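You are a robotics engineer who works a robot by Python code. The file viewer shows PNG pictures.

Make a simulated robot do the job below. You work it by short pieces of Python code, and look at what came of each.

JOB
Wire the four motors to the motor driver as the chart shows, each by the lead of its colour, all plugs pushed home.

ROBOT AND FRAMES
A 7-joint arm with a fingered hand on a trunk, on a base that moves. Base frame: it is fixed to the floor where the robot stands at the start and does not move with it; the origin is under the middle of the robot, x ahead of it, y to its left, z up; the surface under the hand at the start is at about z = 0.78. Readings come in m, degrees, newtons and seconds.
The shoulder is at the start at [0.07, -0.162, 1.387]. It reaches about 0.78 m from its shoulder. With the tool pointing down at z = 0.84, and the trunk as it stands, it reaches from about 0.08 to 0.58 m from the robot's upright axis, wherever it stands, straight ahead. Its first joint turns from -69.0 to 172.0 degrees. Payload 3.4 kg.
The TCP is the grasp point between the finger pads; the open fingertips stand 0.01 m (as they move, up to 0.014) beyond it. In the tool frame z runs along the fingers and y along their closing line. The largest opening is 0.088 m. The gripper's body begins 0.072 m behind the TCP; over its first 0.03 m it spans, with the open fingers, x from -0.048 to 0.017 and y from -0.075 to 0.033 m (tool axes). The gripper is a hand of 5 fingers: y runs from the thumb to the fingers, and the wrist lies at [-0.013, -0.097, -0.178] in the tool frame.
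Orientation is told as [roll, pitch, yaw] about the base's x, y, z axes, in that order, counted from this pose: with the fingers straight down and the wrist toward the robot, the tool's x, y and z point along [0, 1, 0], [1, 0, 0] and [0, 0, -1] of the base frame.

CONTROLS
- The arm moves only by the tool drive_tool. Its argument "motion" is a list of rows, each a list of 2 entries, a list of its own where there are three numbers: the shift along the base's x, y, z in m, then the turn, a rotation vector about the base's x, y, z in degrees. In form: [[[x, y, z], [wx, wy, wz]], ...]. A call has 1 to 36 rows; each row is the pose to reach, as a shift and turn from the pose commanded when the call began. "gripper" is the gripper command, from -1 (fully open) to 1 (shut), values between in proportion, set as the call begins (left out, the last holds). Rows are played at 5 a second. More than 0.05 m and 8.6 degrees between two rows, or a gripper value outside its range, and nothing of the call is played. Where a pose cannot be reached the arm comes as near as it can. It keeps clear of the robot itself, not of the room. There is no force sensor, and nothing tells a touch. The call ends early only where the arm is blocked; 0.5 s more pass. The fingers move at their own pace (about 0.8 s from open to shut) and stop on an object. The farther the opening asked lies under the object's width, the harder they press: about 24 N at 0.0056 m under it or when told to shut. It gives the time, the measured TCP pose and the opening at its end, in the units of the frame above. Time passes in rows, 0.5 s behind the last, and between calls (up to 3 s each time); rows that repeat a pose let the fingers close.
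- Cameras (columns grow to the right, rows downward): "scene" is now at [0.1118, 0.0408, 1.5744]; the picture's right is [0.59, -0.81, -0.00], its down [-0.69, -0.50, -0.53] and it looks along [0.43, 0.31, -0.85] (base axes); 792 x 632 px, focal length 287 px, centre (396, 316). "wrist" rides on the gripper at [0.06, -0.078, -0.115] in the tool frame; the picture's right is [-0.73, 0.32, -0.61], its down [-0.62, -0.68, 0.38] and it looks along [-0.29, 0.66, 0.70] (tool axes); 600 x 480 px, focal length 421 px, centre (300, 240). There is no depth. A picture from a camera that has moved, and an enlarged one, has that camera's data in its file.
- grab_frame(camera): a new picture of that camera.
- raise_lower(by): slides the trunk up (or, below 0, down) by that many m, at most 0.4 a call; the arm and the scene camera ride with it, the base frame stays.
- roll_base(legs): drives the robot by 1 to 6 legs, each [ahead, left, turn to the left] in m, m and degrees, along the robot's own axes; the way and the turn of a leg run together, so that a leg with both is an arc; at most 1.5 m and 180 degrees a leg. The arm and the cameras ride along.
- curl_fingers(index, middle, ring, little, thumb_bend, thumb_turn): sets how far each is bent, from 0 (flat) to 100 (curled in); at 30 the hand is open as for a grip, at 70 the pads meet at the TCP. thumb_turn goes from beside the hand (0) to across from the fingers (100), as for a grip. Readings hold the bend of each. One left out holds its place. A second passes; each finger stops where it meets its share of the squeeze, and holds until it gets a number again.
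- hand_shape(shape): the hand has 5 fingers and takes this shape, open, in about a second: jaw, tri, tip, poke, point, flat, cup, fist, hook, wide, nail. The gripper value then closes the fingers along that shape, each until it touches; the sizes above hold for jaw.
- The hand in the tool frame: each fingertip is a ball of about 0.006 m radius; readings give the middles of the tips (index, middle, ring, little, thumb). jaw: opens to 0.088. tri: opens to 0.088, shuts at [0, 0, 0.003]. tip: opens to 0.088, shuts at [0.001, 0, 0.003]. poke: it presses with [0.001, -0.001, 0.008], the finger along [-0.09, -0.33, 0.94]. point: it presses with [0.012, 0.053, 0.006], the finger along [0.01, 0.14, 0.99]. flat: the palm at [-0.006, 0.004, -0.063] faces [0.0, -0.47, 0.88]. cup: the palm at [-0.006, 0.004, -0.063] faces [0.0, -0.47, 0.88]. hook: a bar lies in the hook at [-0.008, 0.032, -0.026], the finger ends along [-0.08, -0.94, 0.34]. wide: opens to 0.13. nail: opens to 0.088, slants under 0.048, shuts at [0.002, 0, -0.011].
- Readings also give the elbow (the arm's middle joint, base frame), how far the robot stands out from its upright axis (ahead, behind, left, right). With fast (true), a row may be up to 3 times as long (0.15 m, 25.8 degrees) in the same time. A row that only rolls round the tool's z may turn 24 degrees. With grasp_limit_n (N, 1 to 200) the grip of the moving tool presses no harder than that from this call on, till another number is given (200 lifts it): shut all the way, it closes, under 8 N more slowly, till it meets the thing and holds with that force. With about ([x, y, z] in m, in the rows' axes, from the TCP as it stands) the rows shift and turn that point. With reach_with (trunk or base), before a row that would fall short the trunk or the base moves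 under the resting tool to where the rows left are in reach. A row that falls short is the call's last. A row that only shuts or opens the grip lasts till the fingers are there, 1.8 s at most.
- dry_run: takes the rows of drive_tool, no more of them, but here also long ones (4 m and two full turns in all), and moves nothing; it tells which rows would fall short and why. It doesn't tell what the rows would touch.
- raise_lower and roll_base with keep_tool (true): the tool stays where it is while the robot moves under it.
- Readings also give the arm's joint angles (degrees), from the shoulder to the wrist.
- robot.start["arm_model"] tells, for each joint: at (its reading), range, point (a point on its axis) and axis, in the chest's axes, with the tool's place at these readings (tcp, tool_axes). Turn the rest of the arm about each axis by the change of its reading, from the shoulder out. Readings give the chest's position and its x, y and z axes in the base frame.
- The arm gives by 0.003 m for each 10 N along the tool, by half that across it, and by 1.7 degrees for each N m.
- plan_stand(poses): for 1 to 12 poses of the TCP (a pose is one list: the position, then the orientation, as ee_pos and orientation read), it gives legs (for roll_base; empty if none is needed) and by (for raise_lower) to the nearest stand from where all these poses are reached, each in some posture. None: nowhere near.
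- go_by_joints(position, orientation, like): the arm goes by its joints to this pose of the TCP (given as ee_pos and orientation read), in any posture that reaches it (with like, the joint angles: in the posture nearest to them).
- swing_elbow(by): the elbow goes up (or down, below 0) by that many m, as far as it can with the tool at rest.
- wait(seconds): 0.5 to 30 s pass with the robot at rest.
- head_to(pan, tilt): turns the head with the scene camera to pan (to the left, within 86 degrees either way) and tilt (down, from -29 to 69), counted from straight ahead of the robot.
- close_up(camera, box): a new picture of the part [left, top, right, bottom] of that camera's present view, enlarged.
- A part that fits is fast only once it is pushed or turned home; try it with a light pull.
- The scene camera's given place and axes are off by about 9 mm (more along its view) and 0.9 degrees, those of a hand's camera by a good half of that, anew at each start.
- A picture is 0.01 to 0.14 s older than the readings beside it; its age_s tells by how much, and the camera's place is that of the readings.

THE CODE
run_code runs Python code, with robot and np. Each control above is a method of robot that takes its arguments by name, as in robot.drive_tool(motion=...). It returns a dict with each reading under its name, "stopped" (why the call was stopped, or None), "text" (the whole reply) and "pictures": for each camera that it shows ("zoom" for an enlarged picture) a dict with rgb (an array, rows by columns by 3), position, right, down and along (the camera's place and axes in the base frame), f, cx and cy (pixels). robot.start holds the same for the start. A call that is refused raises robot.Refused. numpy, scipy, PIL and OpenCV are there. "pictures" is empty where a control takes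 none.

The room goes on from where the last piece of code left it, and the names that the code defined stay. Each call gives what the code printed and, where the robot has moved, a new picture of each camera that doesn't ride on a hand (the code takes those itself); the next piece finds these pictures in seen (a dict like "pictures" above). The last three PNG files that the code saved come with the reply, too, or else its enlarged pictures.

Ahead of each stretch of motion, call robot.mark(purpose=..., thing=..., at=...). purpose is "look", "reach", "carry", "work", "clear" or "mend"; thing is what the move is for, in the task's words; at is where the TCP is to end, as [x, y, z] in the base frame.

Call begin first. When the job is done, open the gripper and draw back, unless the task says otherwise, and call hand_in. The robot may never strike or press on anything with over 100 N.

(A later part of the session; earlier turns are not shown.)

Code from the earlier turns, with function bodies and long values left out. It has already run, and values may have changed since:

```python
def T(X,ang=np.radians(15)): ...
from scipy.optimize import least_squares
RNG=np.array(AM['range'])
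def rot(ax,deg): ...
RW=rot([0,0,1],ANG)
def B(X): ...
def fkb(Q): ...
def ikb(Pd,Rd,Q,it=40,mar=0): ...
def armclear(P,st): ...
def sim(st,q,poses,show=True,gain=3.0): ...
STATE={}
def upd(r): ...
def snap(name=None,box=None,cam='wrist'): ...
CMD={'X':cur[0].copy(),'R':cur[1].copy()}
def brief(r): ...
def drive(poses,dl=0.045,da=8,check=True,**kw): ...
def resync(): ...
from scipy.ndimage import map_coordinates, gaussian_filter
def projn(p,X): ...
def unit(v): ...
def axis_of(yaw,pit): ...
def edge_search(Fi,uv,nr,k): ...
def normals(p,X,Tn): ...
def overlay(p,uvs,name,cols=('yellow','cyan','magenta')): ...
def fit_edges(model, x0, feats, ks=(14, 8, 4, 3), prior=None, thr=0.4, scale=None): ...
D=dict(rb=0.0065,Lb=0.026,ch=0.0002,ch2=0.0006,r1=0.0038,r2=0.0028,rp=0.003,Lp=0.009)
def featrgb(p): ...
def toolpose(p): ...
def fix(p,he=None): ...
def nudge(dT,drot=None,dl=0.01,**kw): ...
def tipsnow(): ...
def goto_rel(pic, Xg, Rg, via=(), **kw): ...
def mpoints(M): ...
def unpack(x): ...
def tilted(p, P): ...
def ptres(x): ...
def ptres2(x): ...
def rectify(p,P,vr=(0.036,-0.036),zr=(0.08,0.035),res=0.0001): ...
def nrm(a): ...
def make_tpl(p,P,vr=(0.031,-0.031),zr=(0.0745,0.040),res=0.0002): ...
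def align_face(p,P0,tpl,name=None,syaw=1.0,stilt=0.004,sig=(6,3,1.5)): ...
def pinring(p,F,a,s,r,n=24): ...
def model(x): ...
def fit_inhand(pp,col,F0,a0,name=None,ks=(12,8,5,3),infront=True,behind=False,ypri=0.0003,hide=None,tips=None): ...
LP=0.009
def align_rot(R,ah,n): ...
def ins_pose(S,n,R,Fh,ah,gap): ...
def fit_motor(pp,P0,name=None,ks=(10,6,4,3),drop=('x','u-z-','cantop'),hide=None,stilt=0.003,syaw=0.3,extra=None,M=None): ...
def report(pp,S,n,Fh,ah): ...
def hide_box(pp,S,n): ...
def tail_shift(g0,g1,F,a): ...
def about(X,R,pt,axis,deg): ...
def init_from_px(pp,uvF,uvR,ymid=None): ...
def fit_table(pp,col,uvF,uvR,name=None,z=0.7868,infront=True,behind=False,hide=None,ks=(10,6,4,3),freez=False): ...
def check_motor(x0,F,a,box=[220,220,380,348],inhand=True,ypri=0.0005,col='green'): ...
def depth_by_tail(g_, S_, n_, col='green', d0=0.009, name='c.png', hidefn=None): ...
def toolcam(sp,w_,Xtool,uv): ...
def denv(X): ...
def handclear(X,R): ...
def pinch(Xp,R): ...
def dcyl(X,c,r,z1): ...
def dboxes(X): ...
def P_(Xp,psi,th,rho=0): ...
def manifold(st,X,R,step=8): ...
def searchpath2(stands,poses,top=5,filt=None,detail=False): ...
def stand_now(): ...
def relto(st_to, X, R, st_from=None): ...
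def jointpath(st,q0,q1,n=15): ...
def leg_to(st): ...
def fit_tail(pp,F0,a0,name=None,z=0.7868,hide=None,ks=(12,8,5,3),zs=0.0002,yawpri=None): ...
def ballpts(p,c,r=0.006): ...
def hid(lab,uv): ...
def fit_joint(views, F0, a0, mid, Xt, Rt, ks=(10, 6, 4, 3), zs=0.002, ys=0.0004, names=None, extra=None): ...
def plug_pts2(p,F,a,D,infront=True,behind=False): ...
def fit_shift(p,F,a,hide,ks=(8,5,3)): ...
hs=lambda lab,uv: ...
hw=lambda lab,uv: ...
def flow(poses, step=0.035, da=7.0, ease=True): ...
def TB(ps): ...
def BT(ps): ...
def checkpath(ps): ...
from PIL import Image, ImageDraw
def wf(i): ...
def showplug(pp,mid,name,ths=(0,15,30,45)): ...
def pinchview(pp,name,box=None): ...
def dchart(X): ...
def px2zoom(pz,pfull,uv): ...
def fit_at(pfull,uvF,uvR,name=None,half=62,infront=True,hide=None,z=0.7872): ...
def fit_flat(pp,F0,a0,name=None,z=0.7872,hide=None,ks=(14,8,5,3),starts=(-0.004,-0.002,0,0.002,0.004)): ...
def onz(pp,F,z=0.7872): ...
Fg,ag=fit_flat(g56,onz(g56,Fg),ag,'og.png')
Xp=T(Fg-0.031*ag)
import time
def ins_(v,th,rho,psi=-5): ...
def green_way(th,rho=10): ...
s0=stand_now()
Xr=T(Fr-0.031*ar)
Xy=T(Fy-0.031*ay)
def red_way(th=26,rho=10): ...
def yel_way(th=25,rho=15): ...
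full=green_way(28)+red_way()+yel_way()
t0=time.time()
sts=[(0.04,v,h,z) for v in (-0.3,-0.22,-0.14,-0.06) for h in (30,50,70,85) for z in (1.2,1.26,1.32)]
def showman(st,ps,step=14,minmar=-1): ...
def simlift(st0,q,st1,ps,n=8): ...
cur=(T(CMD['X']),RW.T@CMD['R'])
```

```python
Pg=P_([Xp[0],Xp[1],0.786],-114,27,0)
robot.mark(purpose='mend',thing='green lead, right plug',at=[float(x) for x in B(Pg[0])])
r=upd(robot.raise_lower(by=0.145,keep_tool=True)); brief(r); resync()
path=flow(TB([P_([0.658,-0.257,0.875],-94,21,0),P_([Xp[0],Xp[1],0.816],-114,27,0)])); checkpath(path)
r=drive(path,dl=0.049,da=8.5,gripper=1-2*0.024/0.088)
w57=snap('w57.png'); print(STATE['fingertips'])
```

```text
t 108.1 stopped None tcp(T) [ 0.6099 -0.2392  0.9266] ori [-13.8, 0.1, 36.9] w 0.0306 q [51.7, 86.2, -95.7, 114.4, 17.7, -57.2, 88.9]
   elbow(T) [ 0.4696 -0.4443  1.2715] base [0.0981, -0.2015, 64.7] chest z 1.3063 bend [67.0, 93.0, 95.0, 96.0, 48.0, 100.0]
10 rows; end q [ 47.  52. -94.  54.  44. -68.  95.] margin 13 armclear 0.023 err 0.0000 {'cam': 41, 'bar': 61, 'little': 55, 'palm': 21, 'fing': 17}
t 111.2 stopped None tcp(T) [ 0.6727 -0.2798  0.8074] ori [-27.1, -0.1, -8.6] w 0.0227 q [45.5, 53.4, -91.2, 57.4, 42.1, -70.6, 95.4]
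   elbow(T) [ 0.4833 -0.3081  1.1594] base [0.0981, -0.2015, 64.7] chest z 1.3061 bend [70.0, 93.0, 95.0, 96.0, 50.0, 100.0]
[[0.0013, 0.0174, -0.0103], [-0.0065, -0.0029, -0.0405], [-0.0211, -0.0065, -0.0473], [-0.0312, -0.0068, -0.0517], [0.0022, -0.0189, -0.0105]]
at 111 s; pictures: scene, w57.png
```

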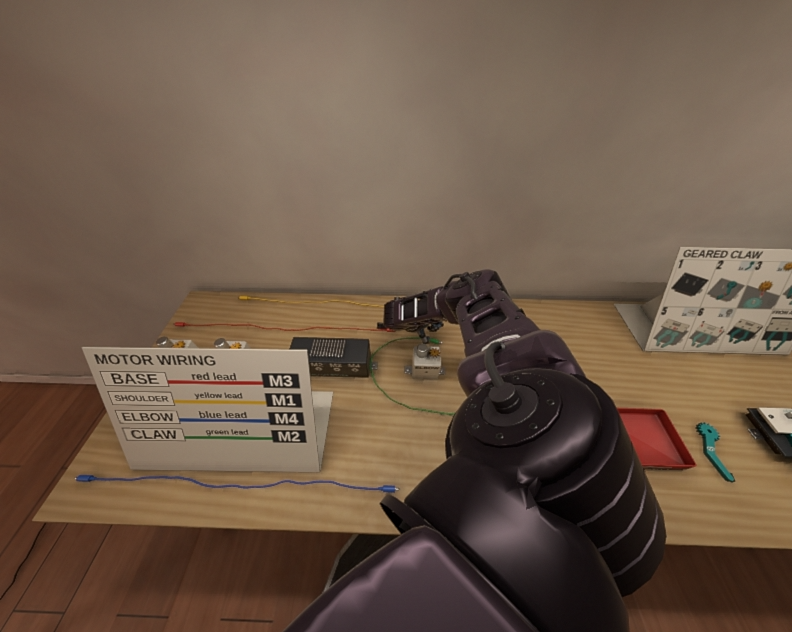

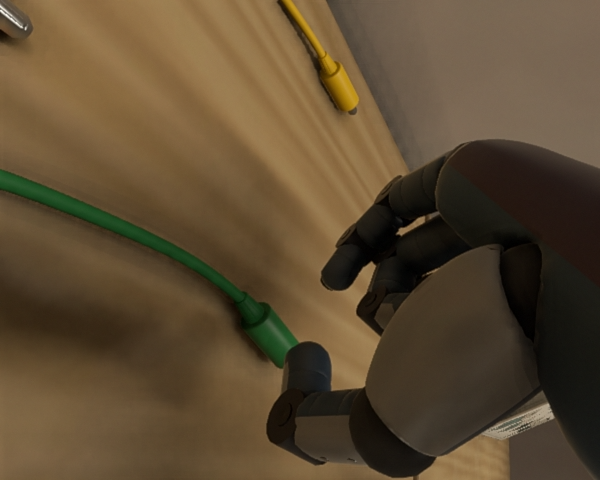

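```python
g57=snap(None,box=[200,270,340,382])
Fg,ag=fit_flat(g57,Fg,ag,'og.png',hide=lambda lab,uv:(uv[:,0]>350)&(uv[:,1]>295),starts=(-0.002,0,0.002))
print(T(toolpose(g57)[0]),T(CMD['X']))
s57=snap('s57.png',box=[365,285,475,385],cam='scene')
```

```text
F(T) [ 0.666  -0.3007  0.7872] psi -109.1 med 0.65 score 3.88
[ 0.6727 -0.2803  0.8076] [ 0.6727 -0.2778  0.8071]
at 111 s; pictures: og.png, s57.png
```

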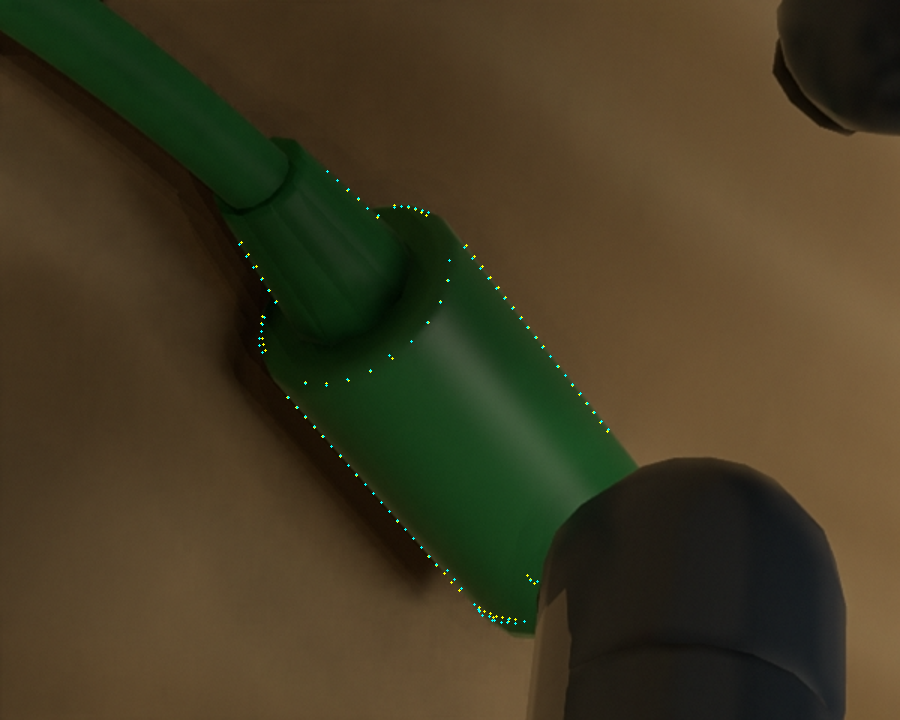

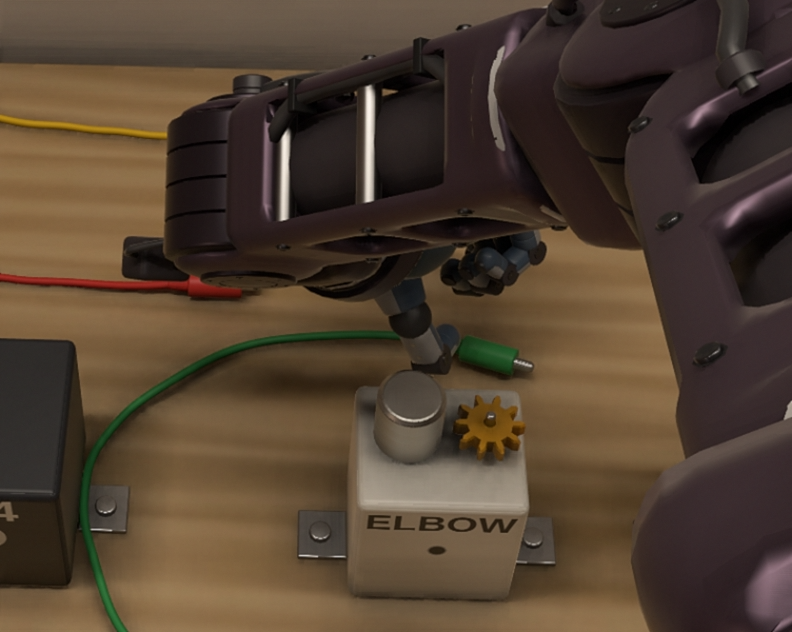

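```python
Xp=T(Fg-0.031*ag)
Pg=P_([Xp[0],Xp[1],0.7865],-114.5,27,0)
r=goto_rel(g57,B(Pg[0]+[0,-0.001,0]),RW@Pg[1],via=[(B(Pg[0]+[0,-0.001,0.005]),RW@Pg[1])],dl=0.014)
def tipsT(pp):
    Xt,Rt=toolpose(pp); tp=np.array(pp['tips']); return T(Xt+Rt@tp[0]),T(Xt+Rt@tp[4])
g58=snap('g58.png',box=[240,270,380,382]); print(tipsT(g58),Xp, T(CMD['X']),T(toolpose(g58)[0]))
p=fix(g58); X,Tn,lab=plug_pts2(p,Fg,ag,D,False,True); overlay(p,[projn(p,X)],'o58.png')
```

```text
t 112.2 stopped None tcp(T) [ 0.6741 -0.2779  0.778 ] ori [-27.3, 0.0, -9.7] w 0.0229 q [43.0, 46.2, -90.2, 43.8, 43.3, -65.2, 92.4]
   elbow(T) [ 0.4664 -0.2829  1.1359] base [0.0981, -0.2015, 64.7] chest z 1.3062 bend [70.0, 93.0, 95.0, 96.0, 50.0, 100.0]
(array([ 0.6928, -0.2795,  0.7873]), array([ 0.6602, -0.2635,  0.787 ])) [ 0.6761 -0.2714  0.7872] [ 0.6745 -0.276   0.777 ] [ 0.6746 -0.2775  0.7787]
at 112 s; pictures: scene, g58.png, o58.png
```

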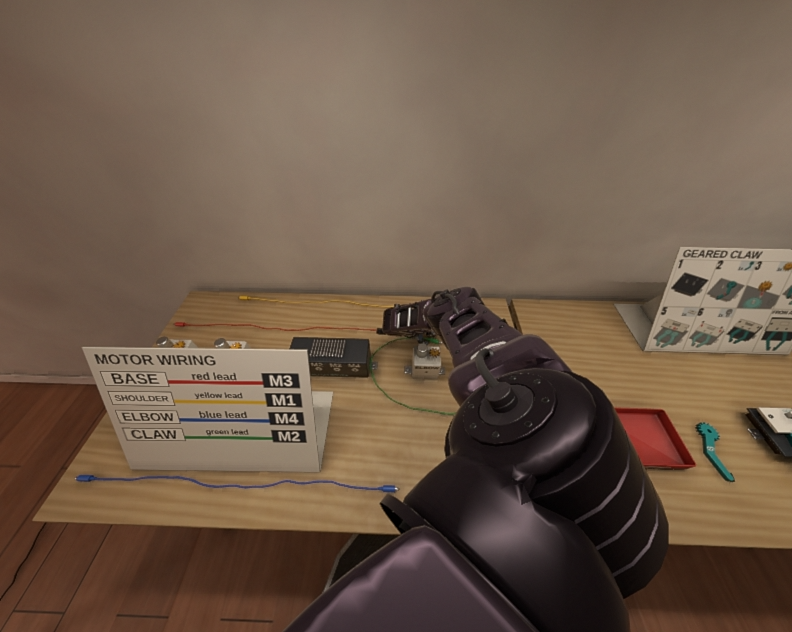

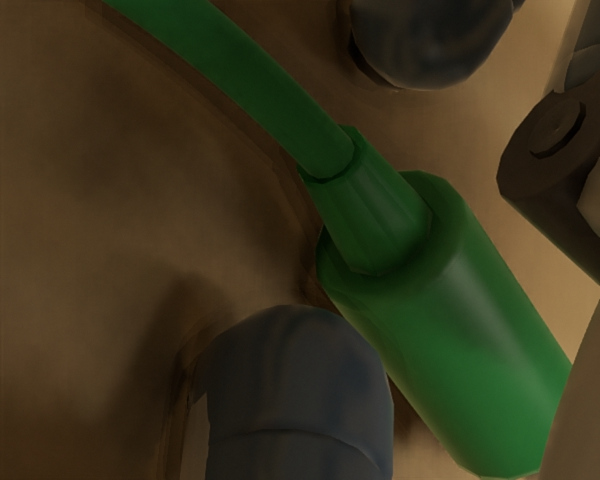

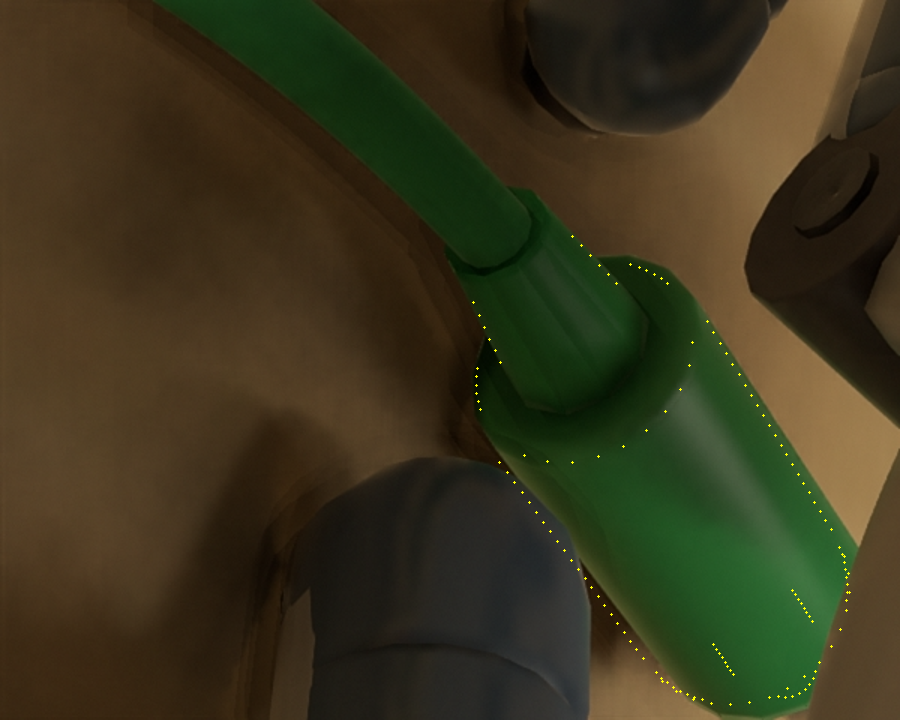

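```python
r=upd(robot.drive_tool(motion=[[[0,0,0],[0,0,0]]]*5,gripper=1,grasp_limit_n=5)); brief(r)
g59=snap('g59.png',box=[260,290,400,402]); print(STATE['fingertips'],tipsT(g59))
pinchview(g59,'pv1.png')
```

```text
t 113.7 stopped None tcp(T) [ 0.6745 -0.278   0.7782] ori [-27.2, -0.1, -9.6] w 0.0024 q [43.0, 46.3, -90.2, 43.9, 43.2, -65.2, 92.5]
   elbow(T) [ 0.4701 -0.2825  1.1311] base [0.0981, -0.2015, 64.7] chest z 1.3061 bend [75.0, 95.0, 97.0, 97.0, 50.0, 100.0]
[[0.0043, 0.0049, -0.0116], [-0.0075, -0.0028, -0.0418], [-0.0212, -0.006, -0.0496], [-0.0296, -0.0065, -0.0527], [0.0026, -0.01, -0.0119]] (array([ 0.6833, -0.2713,  0.7873]), array([ 0.6692, -0.2664,  0.7883]))
at 114 s; pictures: scene, g59.png, pv1.png
```

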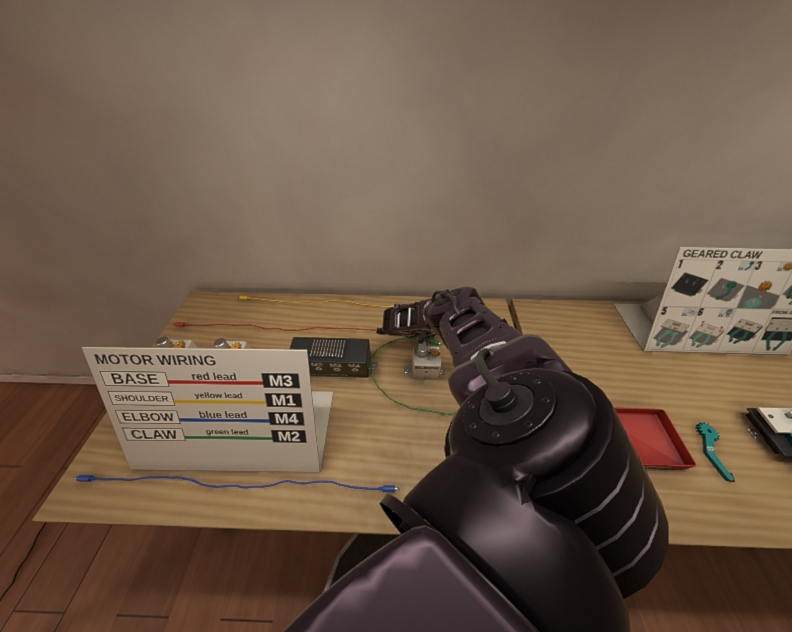

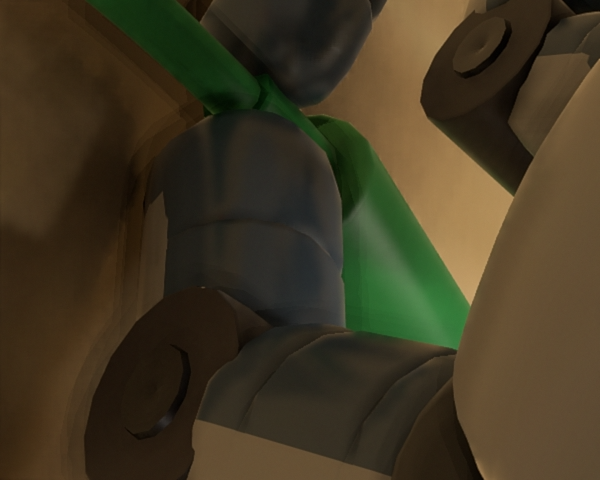

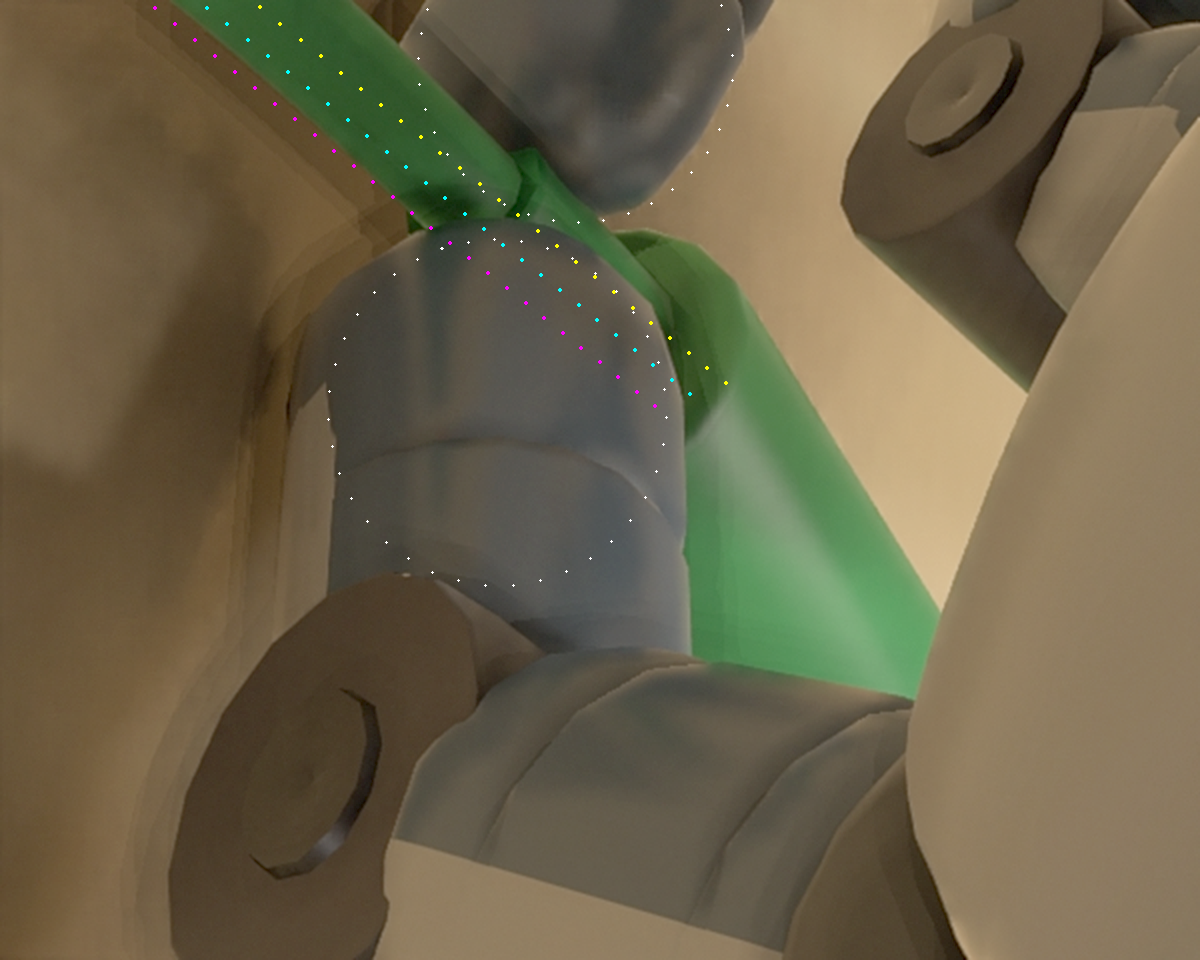

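```python
robot.mark(purpose='carry',thing='green lead, right plug',at=[float(x) for x in B([0.52,0.028,0.817])])
r=nudge([0.001,0.003,0.032],dl=0.0075)
g60=snap('g60.png',box=[260,290,400,402]); print(STATE['fingertips'],tipsT(g60))
pinchview(g60,'pv1.png')
s60=snap('s60.png',box=[405,315,460,359],cam='scene')
```

```text
t 115.2 stopped None tcp(T) [ 0.6753 -0.2753  0.8094] ori [-27.1, 0.0, -9.5] w 0.0012 q [46.7, 51.9, -92.3, 54.8, 43.6, -70.4, 94.8]
   elbow(T) [ 0.4813 -0.3036  1.1608] base [0.0981, -0.2015, 64.7] chest z 1.3069 bend [75.0, 98.0, 99.0, 100.0, 50.0, 100.0]
[[0.0029, 0.0052, -0.0099], [-0.0074, -0.0032, -0.046], [-0.0205, -0.0048, -0.0514], [-0.031, -0.0059, -0.056], [0.0015, -0.0101, -0.0105]] (array([ 0.683 , -0.2702,  0.817 ]), array([ 0.6687, -0.2648,  0.8181]))
at 115 s; pictures: scene, g60.png, pv1.png, s60.png
```

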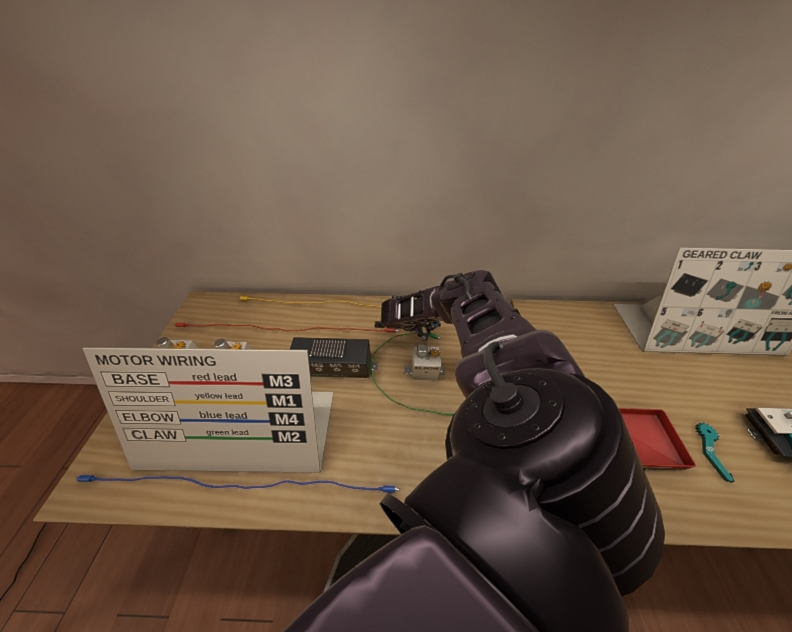

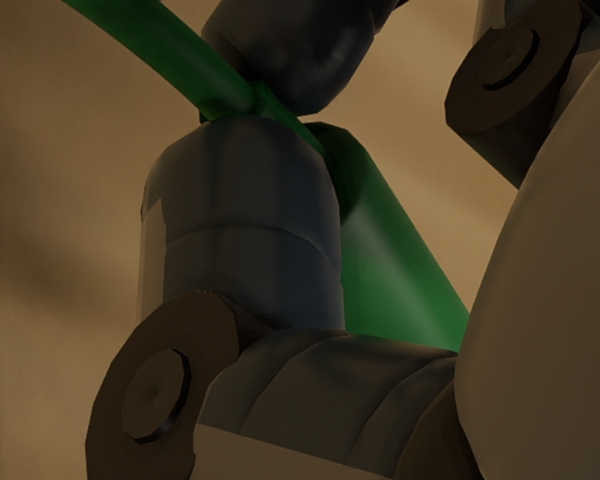

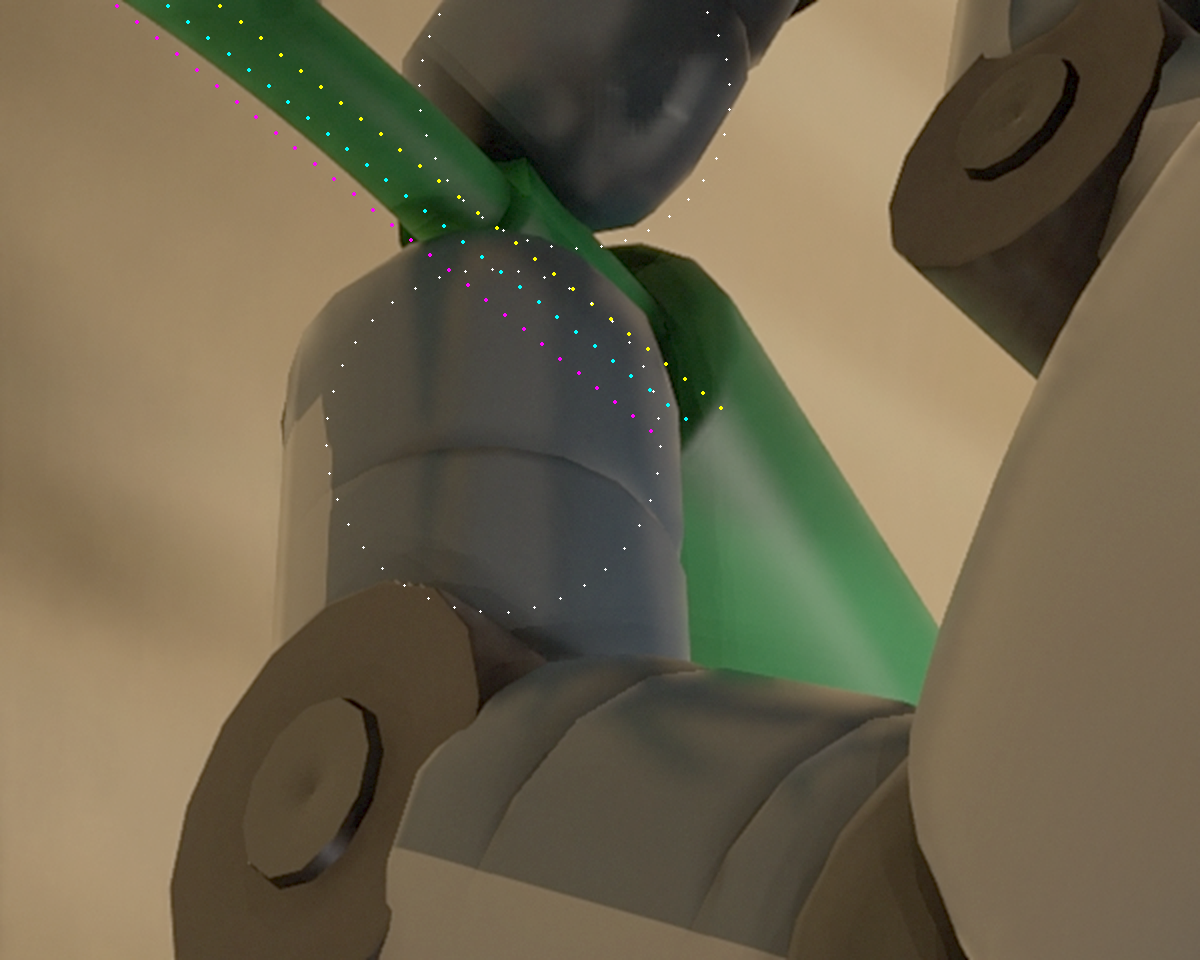

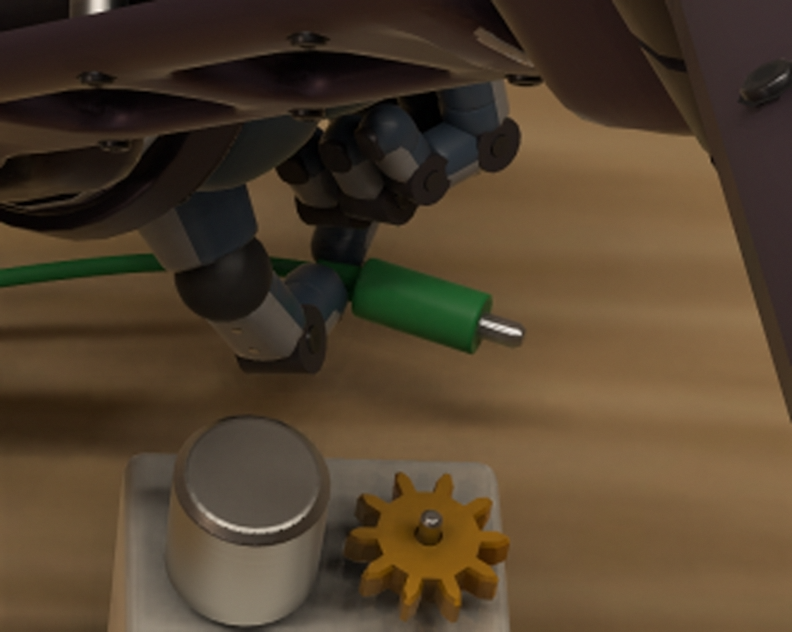

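```python
from matplotlib.path import Path as MPath
```

```text
Traceback (most recent call last):
  File "code143", line 2, in <module>
    from matplotlib.path import Path as MPath
ModuleNotFoundError: No module named 'matplotlib'
at 115 s; pictures: none, as the robot has not moved
```

```python
import cv2
def greenmask(pp,col='green'):
    a=gaussian_filter(pp['rgb'].astype(float),(1,1,0))+4; R_,G_,B_=a[...,0],a[...,1],a[...,2]
    if col=='green': return (G_>1.45*R_)&(G_>1.25*B_)
    if col=='red': return (R_>2.3*G_)&(R_>2.3*B_)
    if col=='blue': return (B_>1.9*R_)&(B_>1.3*G_)
    if col=='yellow': return (R_>3.0*B_)&(G_>2.2*B_)
def inpoly(uv,poly):
    poly=np.array(poly,np.float32); return np.array([cv2.pointPolygonTest(poly,(float(u),float(v)),False)>=0 for u,v in uv])
def plug_rear(p,F,a):
    # side edges, whole rear rim, boot edges and boot end, for a camera behind the plug
    C=np.array(p['position']); w_=(C-F)-((C-F)@a)*a; dist=np.linalg.norm(w_); e1=w_/dist; e2=np.cross(a,e1)
    X,Tn,lab=plug_pts2(p,F,a,D,False,True); keep=np.array([l_.startswith(('side','boot','corner','near','pin','tip')) for l_ in lab]); X,Tn,lab=X[keep],Tn[keep],lab[keep]
    t=np.radians(np.r_[np.linspace(-75,75,30),np.linspace(105,255,30)])[:,None]; rr=np.where(np.abs(t)<1.5,D['rb']-0.0003,D['rb']-0.00035)
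    return np.vstack([X,F-(D['Lb']-0.0003)*a+rr*(np.cos(t)*e1+np.sin(t)*e2)]),np.vstack([Tn,-np.sin(t)*e1+np.cos(t)*e2]),np.r_[lab,['rimn']*30,['rimf']*30]
win59=[(262,60),(300,105),(345,100),(490,300),(470,325),(440,300),(352,215),(343,165),(320,135),(290,110),(258,85)]
p59=fix(g59); Xt9,Rt9=toolpose(g59)
def fit59():
    X,Tn,lab=plug_rear(p59,Fg,ag); m=inpoly(projn(p59,X),win59)
    def model(x):
        X,Tn,lab=plug_rear(p59,np.array([x[0],x[1],0.7872]),axis_of(x[2],0)); return [(p59,X[m],Tn[m])]
    x,obs,s=fit_edges(model,[Fg[0],Fg[1],np.arctan2(ag[1],ag[0])],[featrgb(p59)],ks=(14,8,5,3),thr=0.25)
    overlay(p59,[projn(p59,model(x)[0][1]),obs[0][0][obs[0][2]]],'o59.png'); print(np.median(abs(s.fun)))
    return np.array([x[0],x[1],0.7872]),axis_of(x[2],0)
F59,a59=fit59(); print(T(F59),np.degrees(np.arctan2(a59[1],a59[0]))-15)
Fh9,ah9=Rt9.T@(F59-Xt9),Rt9.T@a59; print(Fh9,ah9,np.degrees(np.arcsin(ah9[1:])))
tp=np.array(g59['tips']); mid=0.5*(tp[0]+tp[4]); print('along',(Fh9-mid)@ah9,'offset',(Fh9+ah9*((mid-Fh9)@ah9)-mid)*1000)
```

```text
0.9296176666061771
[ 0.6646 -0.2991  0.7872] -109.12383043874325
[-0.0251 -0.0005  0.0035] [-0.8859  0.096   0.4539] [ 5.5075 26.9934]
along 0.032387782908739074 offset [ 0.1797 -1.0647  0.5759]
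at 115 s; pictures: o59.png
```

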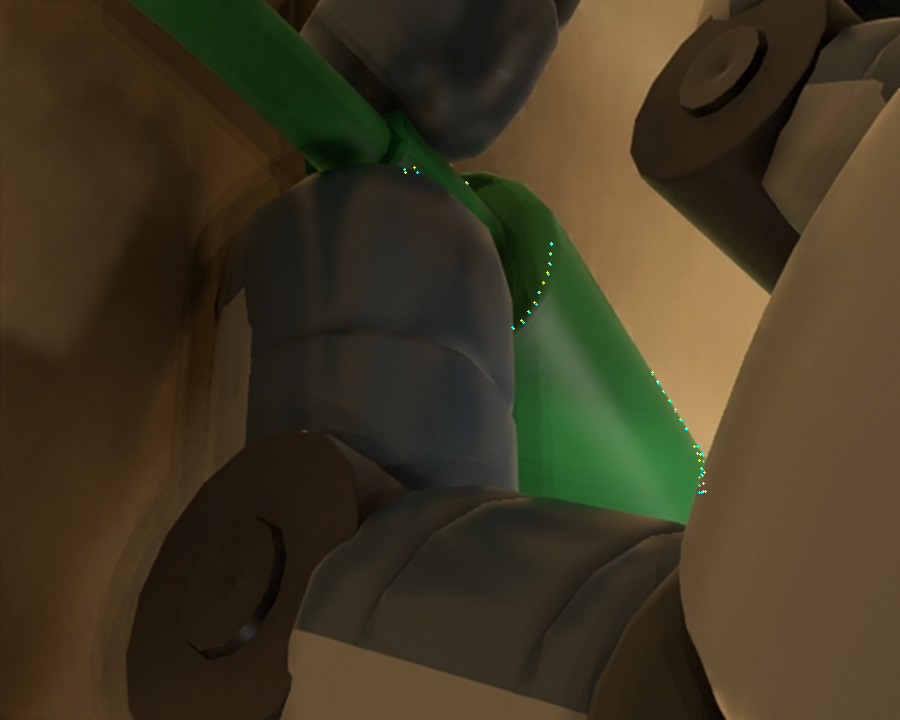

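```python
def fit_win(views,F0,a0,Xt,Rt,prior,names=None,ks=((14,8),(5,3),(3,2))):
    # views: (corrected picture, window polygon or None, kind); pose in the tool frame; prior(F,a)-> residuals (quadratic)
    F=np.array(F0,float); a=unit(np.array(a0,float))
    def pts(p,kind,Fw,aw): return plug_rear(p,Fw,aw) if kind=='rear' else plug_pts2(p,Fw,aw,D,kind=='front',False)
    feats=[featrgb(v[0]) for v in views]
    for kk in ks:
        for k in kk:
            b1=unit(np.cross(a,[0,0,1])); b2=np.cross(a,b1); ax=lambda x:unit(a+x[3]*b1+x[4]*b2)
            obs=[]
            for (p,win,kind),Fi in zip(views,feats):
                X,Tn,lab=pts(p,kind,Xt+Rt@F,Rt@a); uv,nr=normals(p,X,Tn); m=inpoly(uv,win)
                t,gm=edge_search(Fi,uv,nr,k); m&=gm>0.25; obs.append((uv+t[:,None]*nr,nr,m))
            fs=max(0.7,k/5)
            def res(x):
                r_=[]
                for (p,win,kind),(o,nr,m) in zip(views,obs):
                    e=(((projn(p,pts(p,kind,Xt+Rt@x[:3],Rt@ax(x))[0])-o)*nr).sum(1))[m]; r_.append(np.sign(e)*fs*np.sqrt(np.log1p((e/fs)**2)))
                return np.concatenate(r_+[np.array(prior(x[:3],ax(x)))])
            s=least_squares(res,[*F,0,0],x_scale=[1e-3,1e-3,1e-3,0.02,0.02]); F,a=s.x[:3],ax(s.x)
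    if names:
        for (p,win,kind),(o,nr,m),nm in zip(views,obs,names):
            if nm: overlay(p,[projn(p,pts(p,kind,Xt+Rt@F,Rt@a)[0]),o[m]],nm)
    try: cov=np.linalg.inv(s.jac.T@s.jac)*0.5**2; sd=np.sqrt(np.diag(cov))
    except: sd=np.zeros(5)
    print('F',F,'yaw/pitch',np.degrees(np.arcsin(a[1:])).round(2),'tip',(F+LP*a).round(4),'sd',(sd[:3]*1000).round(2),np.degrees(sd[3:]).round(2),'rms',np.sqrt(np.mean(s.fun**2)).round(2))
    return F,a
win59=[(305,112),(345,100),(490,290),(462,303),(440,290),(349,212),(345,165),(325,135)]
pr=lambda F,a:[((Xt9+Rt9@F)[2]-0.7872)/0.0001,(Rt9@a)[2]/0.002]
Fh9,ah9=fit_win([(p59,win59,'rear')],Fh9,ah9,Xt9,Rt9,pr,['o59.png'])
print('along',(Fh9-mid)@ah9,'offset',(Fh9+ah9*((mid-Fh9)@ah9)-mid)*1000)
# the picture just before closing, both edges visible
p58=fix(g58); Xt8,Rt8=toolpose(g58)
win58=[(280,100),(450,140),(575,350),(535,470),(470,478),(392,380),(370,320),(330,295),(290,290)]
Fh8,ah8=fit_win([(p58,win58,'rear')],Rt8.T@(Fg-Xt8),Rt8.T@ag,Xt8,Rt8,lambda F,a:[0],['o58.png'])
print('free fit before closing: F',T(Xt8+Rt8@Fh8),'axis',T(Rt8@ah8))
```

```text
F [-0.0262 -0.0004  0.0041] yaw/pitch [ 5.6  26.97] tip [-0.0341  0.0005  0.0082] sd [0.08 0.08 0.09] [0.13 0.05] rms 0.46
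along 0.03361662989461167 offset [ 0.1796 -1.1265  0.593 ]
F [-0.0261  0.0008  0.0018] yaw/pitch [ 3.14 23.19] tip [-0.0344  0.0013  0.0053] sd [0.06 0.07 0.08] [0.07 0.07] rms 0.59
free fit before closing: F [ 0.6653 -0.2997  0.789 ] axis [-0.3665 -0.9278  0.0695]
at 115 s; pictures: o59.png, o58.png
```

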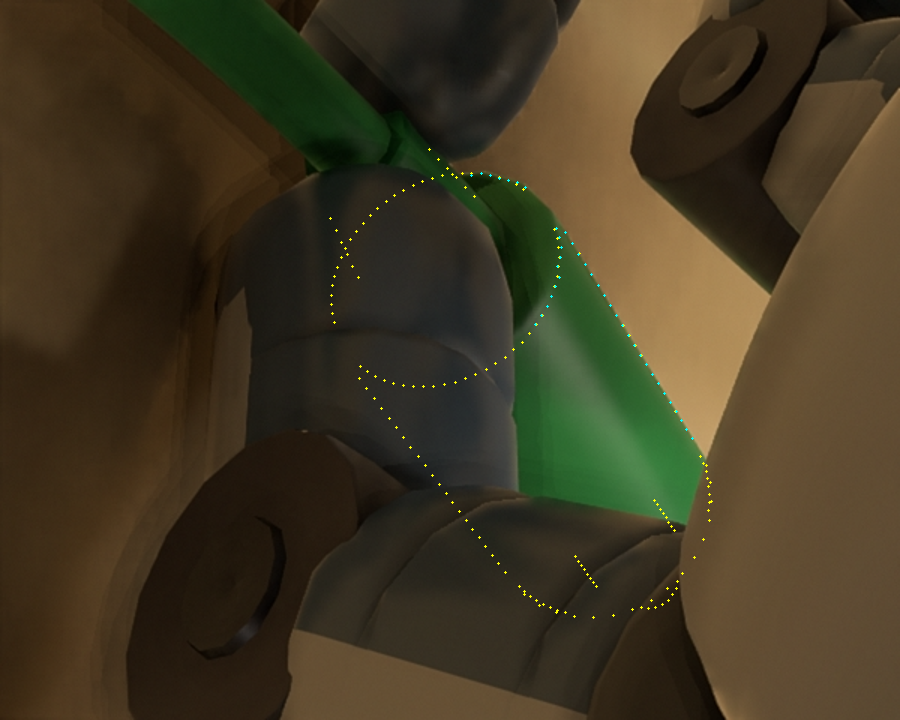

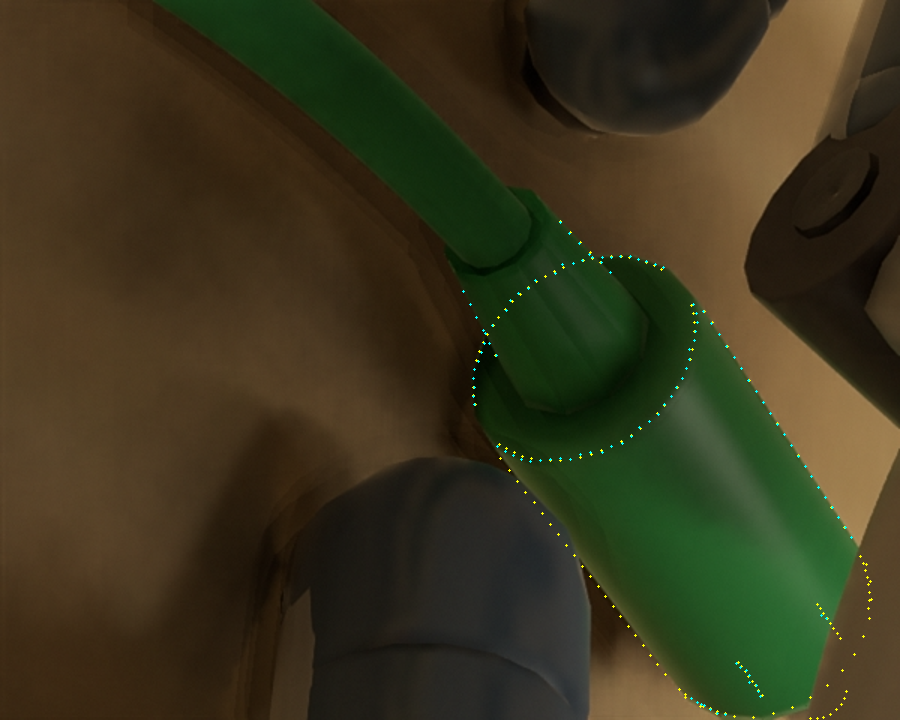

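```python
Fh,ah=Fh9.copy(),ah9.copy()
way=[P_([0.675,-0.245,0.852],-105,27,0),P_([0.655,-0.19,0.875],-75,27,0),P_([0.57,-0.16,0.878],-38,27,4),P_([0.495,-0.10,0.855],-14,27,9),P_([0.483,-0.03,0.835],-7,27,12)]
path=flow(TB(way),step=0.026,da=5.5); checkpath(path)
r=drive(path,dl=0.049,da=8.5)
w61=snap('w61.png'); g61=snap('g61.png',box=[260,290,400,402]); print(STATE['fingertips'])
```

```text
27 rows; end q [  45.   54. -107.  100.  -34.  -48.   85.] margin 9 armclear 0.033 err 0.0000 {'cam': 43, 'bar': 60, 'little': 36, 'palm': 30, 'fing': 20}
t 121.2 stopped None tcp(T) [ 0.4894 -0.0279  0.8274] ori [-27.2, -12.2, 98.2] w 0.0011 q [45.0, 53.4, -106.8, 100.9, -33.0, -49.4, 84.2]
   elbow(T) [ 0.4801 -0.3157  1.1523] base [0.0981, -0.2015, 64.7] chest z 1.3046 bend [75.0, 98.0, 99.0, 100.0, 50.0, 100.0]
[[0.0029, 0.0052, -0.0099], [-0.0074, -0.0032, -0.046], [-0.0205, -0.0048, -0.0514], [-0.031, -0.0059, -0.056], [0.0015, -0.0101, -0.0105]]
at 121 s; pictures: scene, w61.png, g61.png
```

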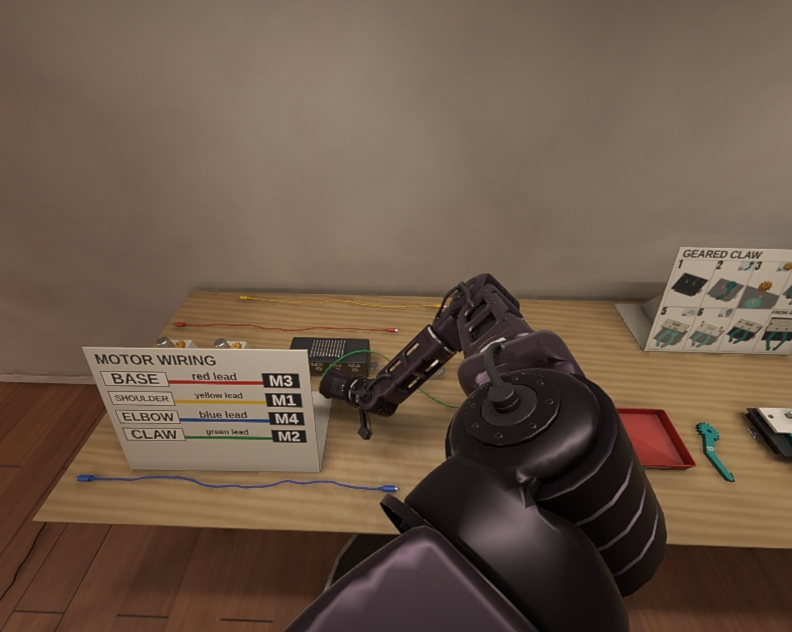

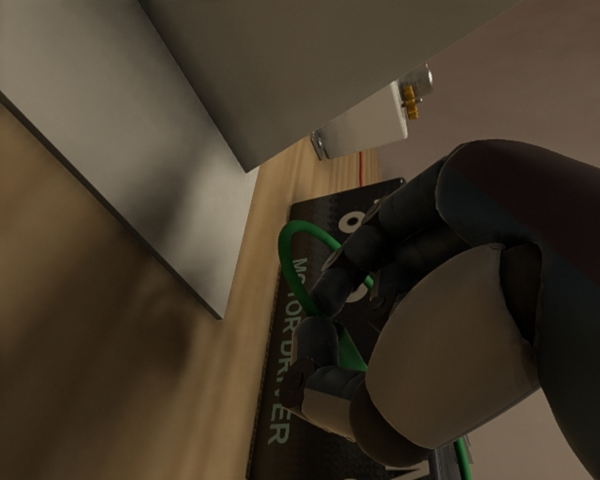

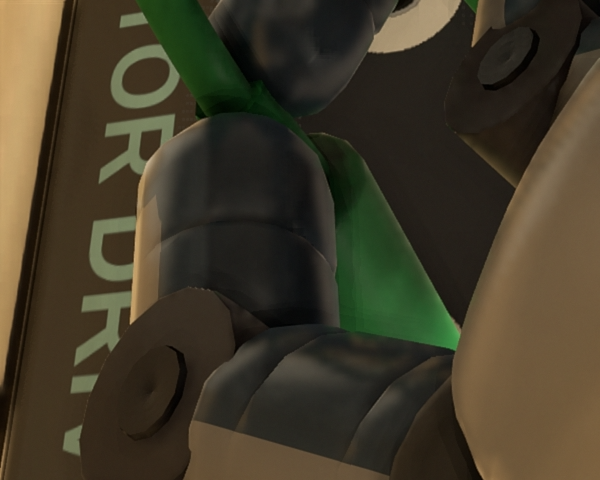

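```python
def bright(name,g=0.6): Image.open(name).point(lambda v:min(255,int(255*(v/255)**g))).save(name)
s61=snap('s61.png',box=[290,310,470,450],cam='scene'); bright('s61.png',0.75)
s61b=snap('s61b.png',box=[300,330,400,410],cam='scene'); bright('s61b.png',0.65)
g61b=snap('g61b.png',box=[240,180,440,340]); bright('g61b.png')
```

```text
at 121 s; pictures: s61.png, s61b.png, g61b.png
```

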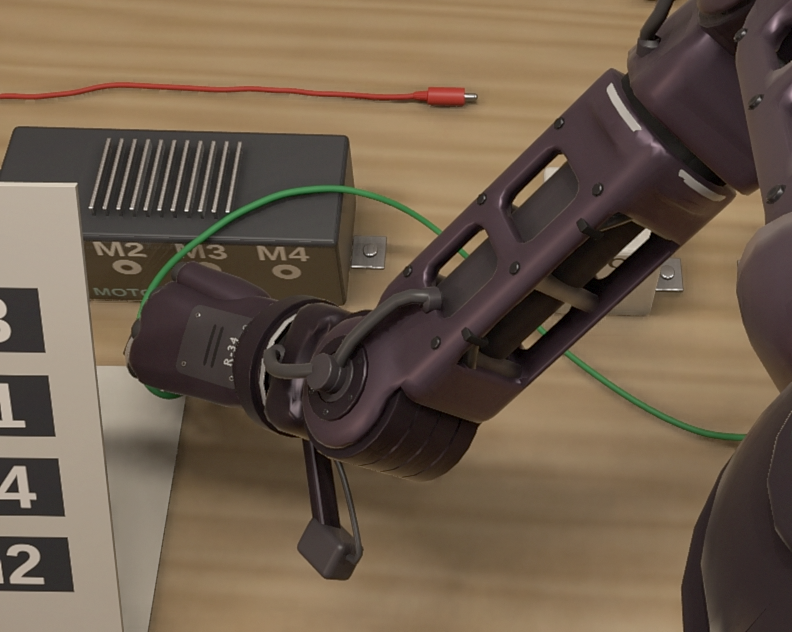

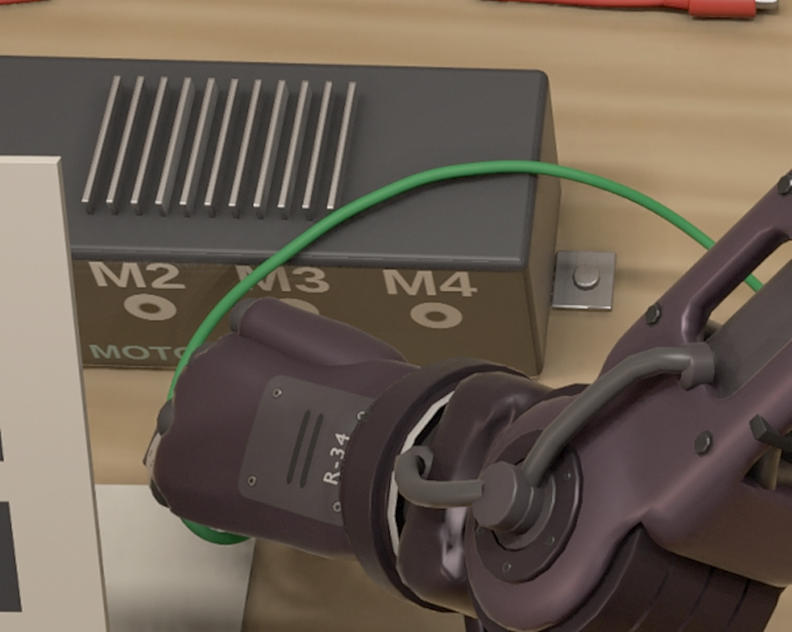

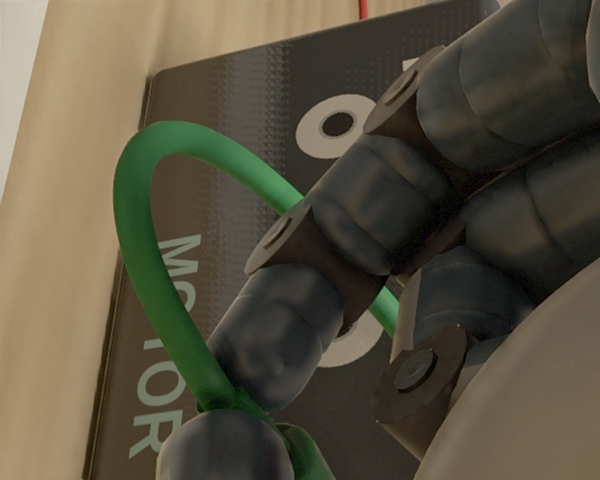

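```python
way=[P_([0.484,-0.028,0.88],-3,27,10),P_([0.495,-0.01,0.955],18,27,5)]
path=flow(TB(way),step=0.022,da=5); checkpath(path)
robot.mark(purpose='mend',thing='green lead (looped cord)',at=[float(x) for x in path[-1][0]])
r=drive(path,dl=0.049,da=8.5)
w62=snap('w62.png'); s62=snap('s62.png',box=[290,290,490,450],cam='scene'); bright('s62.png',0.75); print(STATE['fingertips'])
```

```text
10 rows; end q [  78.   66. -121.  115.   -2.  -23.   47.] margin 26 armclear 0.047 err 0.0000 {'cam': 75, 'bar': 93, 'little': 39, 'palm': 47, 'fing': 53}
t 124.3 stopped None tcp(T) [ 0.4997 -0.0077  0.9454] ori [-27.3, -5.3, 122.9] w 0.0011 q [77.5, 65.6, -120.8, 115.3, -3.1, -24.7, 48.4]
   elbow(T) [ 0.5126 -0.3382  1.2578] base [0.0981, -0.2015, 64.7] chest z 1.3048 bend [75.0, 98.0, 99.0, 100.0, 50.0, 100.0]
[[0.0029, 0.0052, -0.0099], [-0.0074, -0.0032, -0.046], [-0.0205, -0.0048, -0.0514], [-0.031, -0.0059, -0.056], [0.0015, -0.0101, -0.0105]]
at 124 s; pictures: scene, w62.png, s62.png
```

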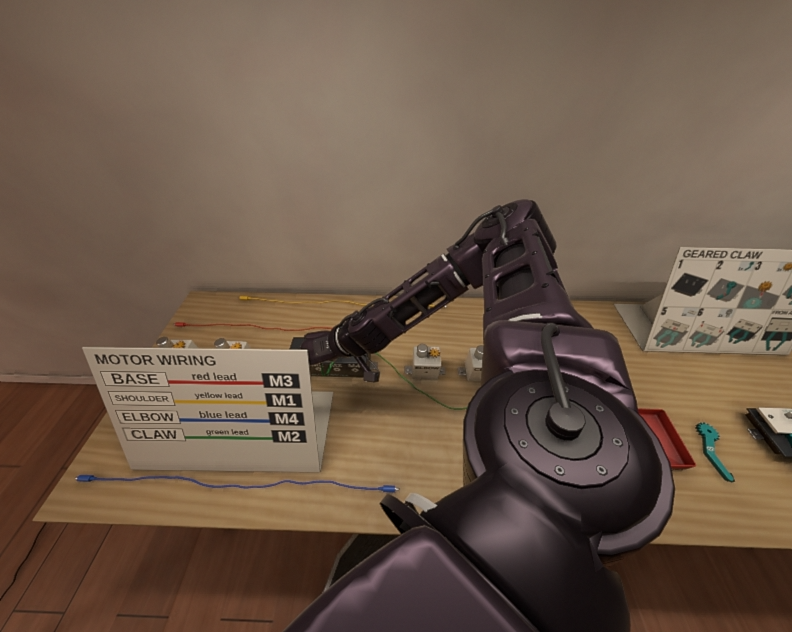

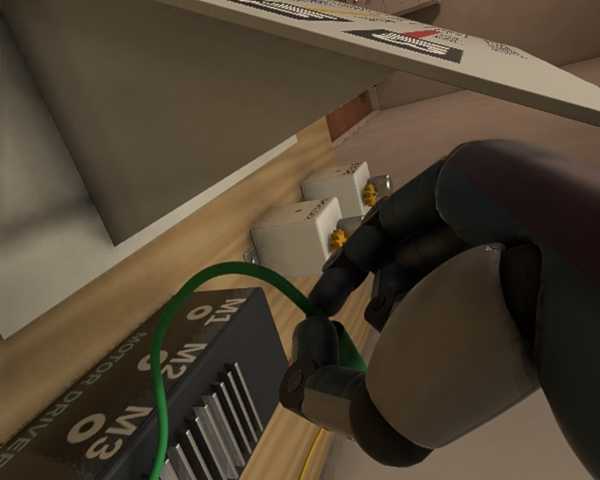

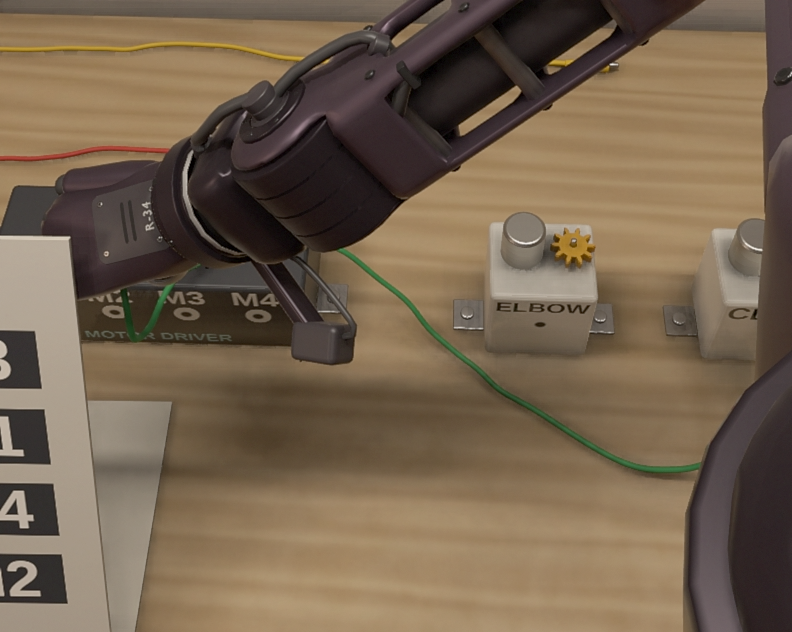

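```python
g62=snap(None,box=[290,150,400,238]); d62=snap(None,box=[0,260,280,480])
way=[P_([0.493,0.03,0.975],36,27,2),P_([0.49,0.075,0.985],48,27,0)]
path=flow(TB(way),step=0.022,da=5); checkpath(path)
Image.fromarray(g62['rgb']).save('g62.png')
```

```text
9 rows; end q [ 101.   44. -144.   97.   10.    7.   37.] margin 3 armclear 0.023 err 0.0000 {'cam': 45, 'bar': 58, 'little': 57, 'palm': 21, 'fing': 20}
at 124 s; pictures: g62.png
```

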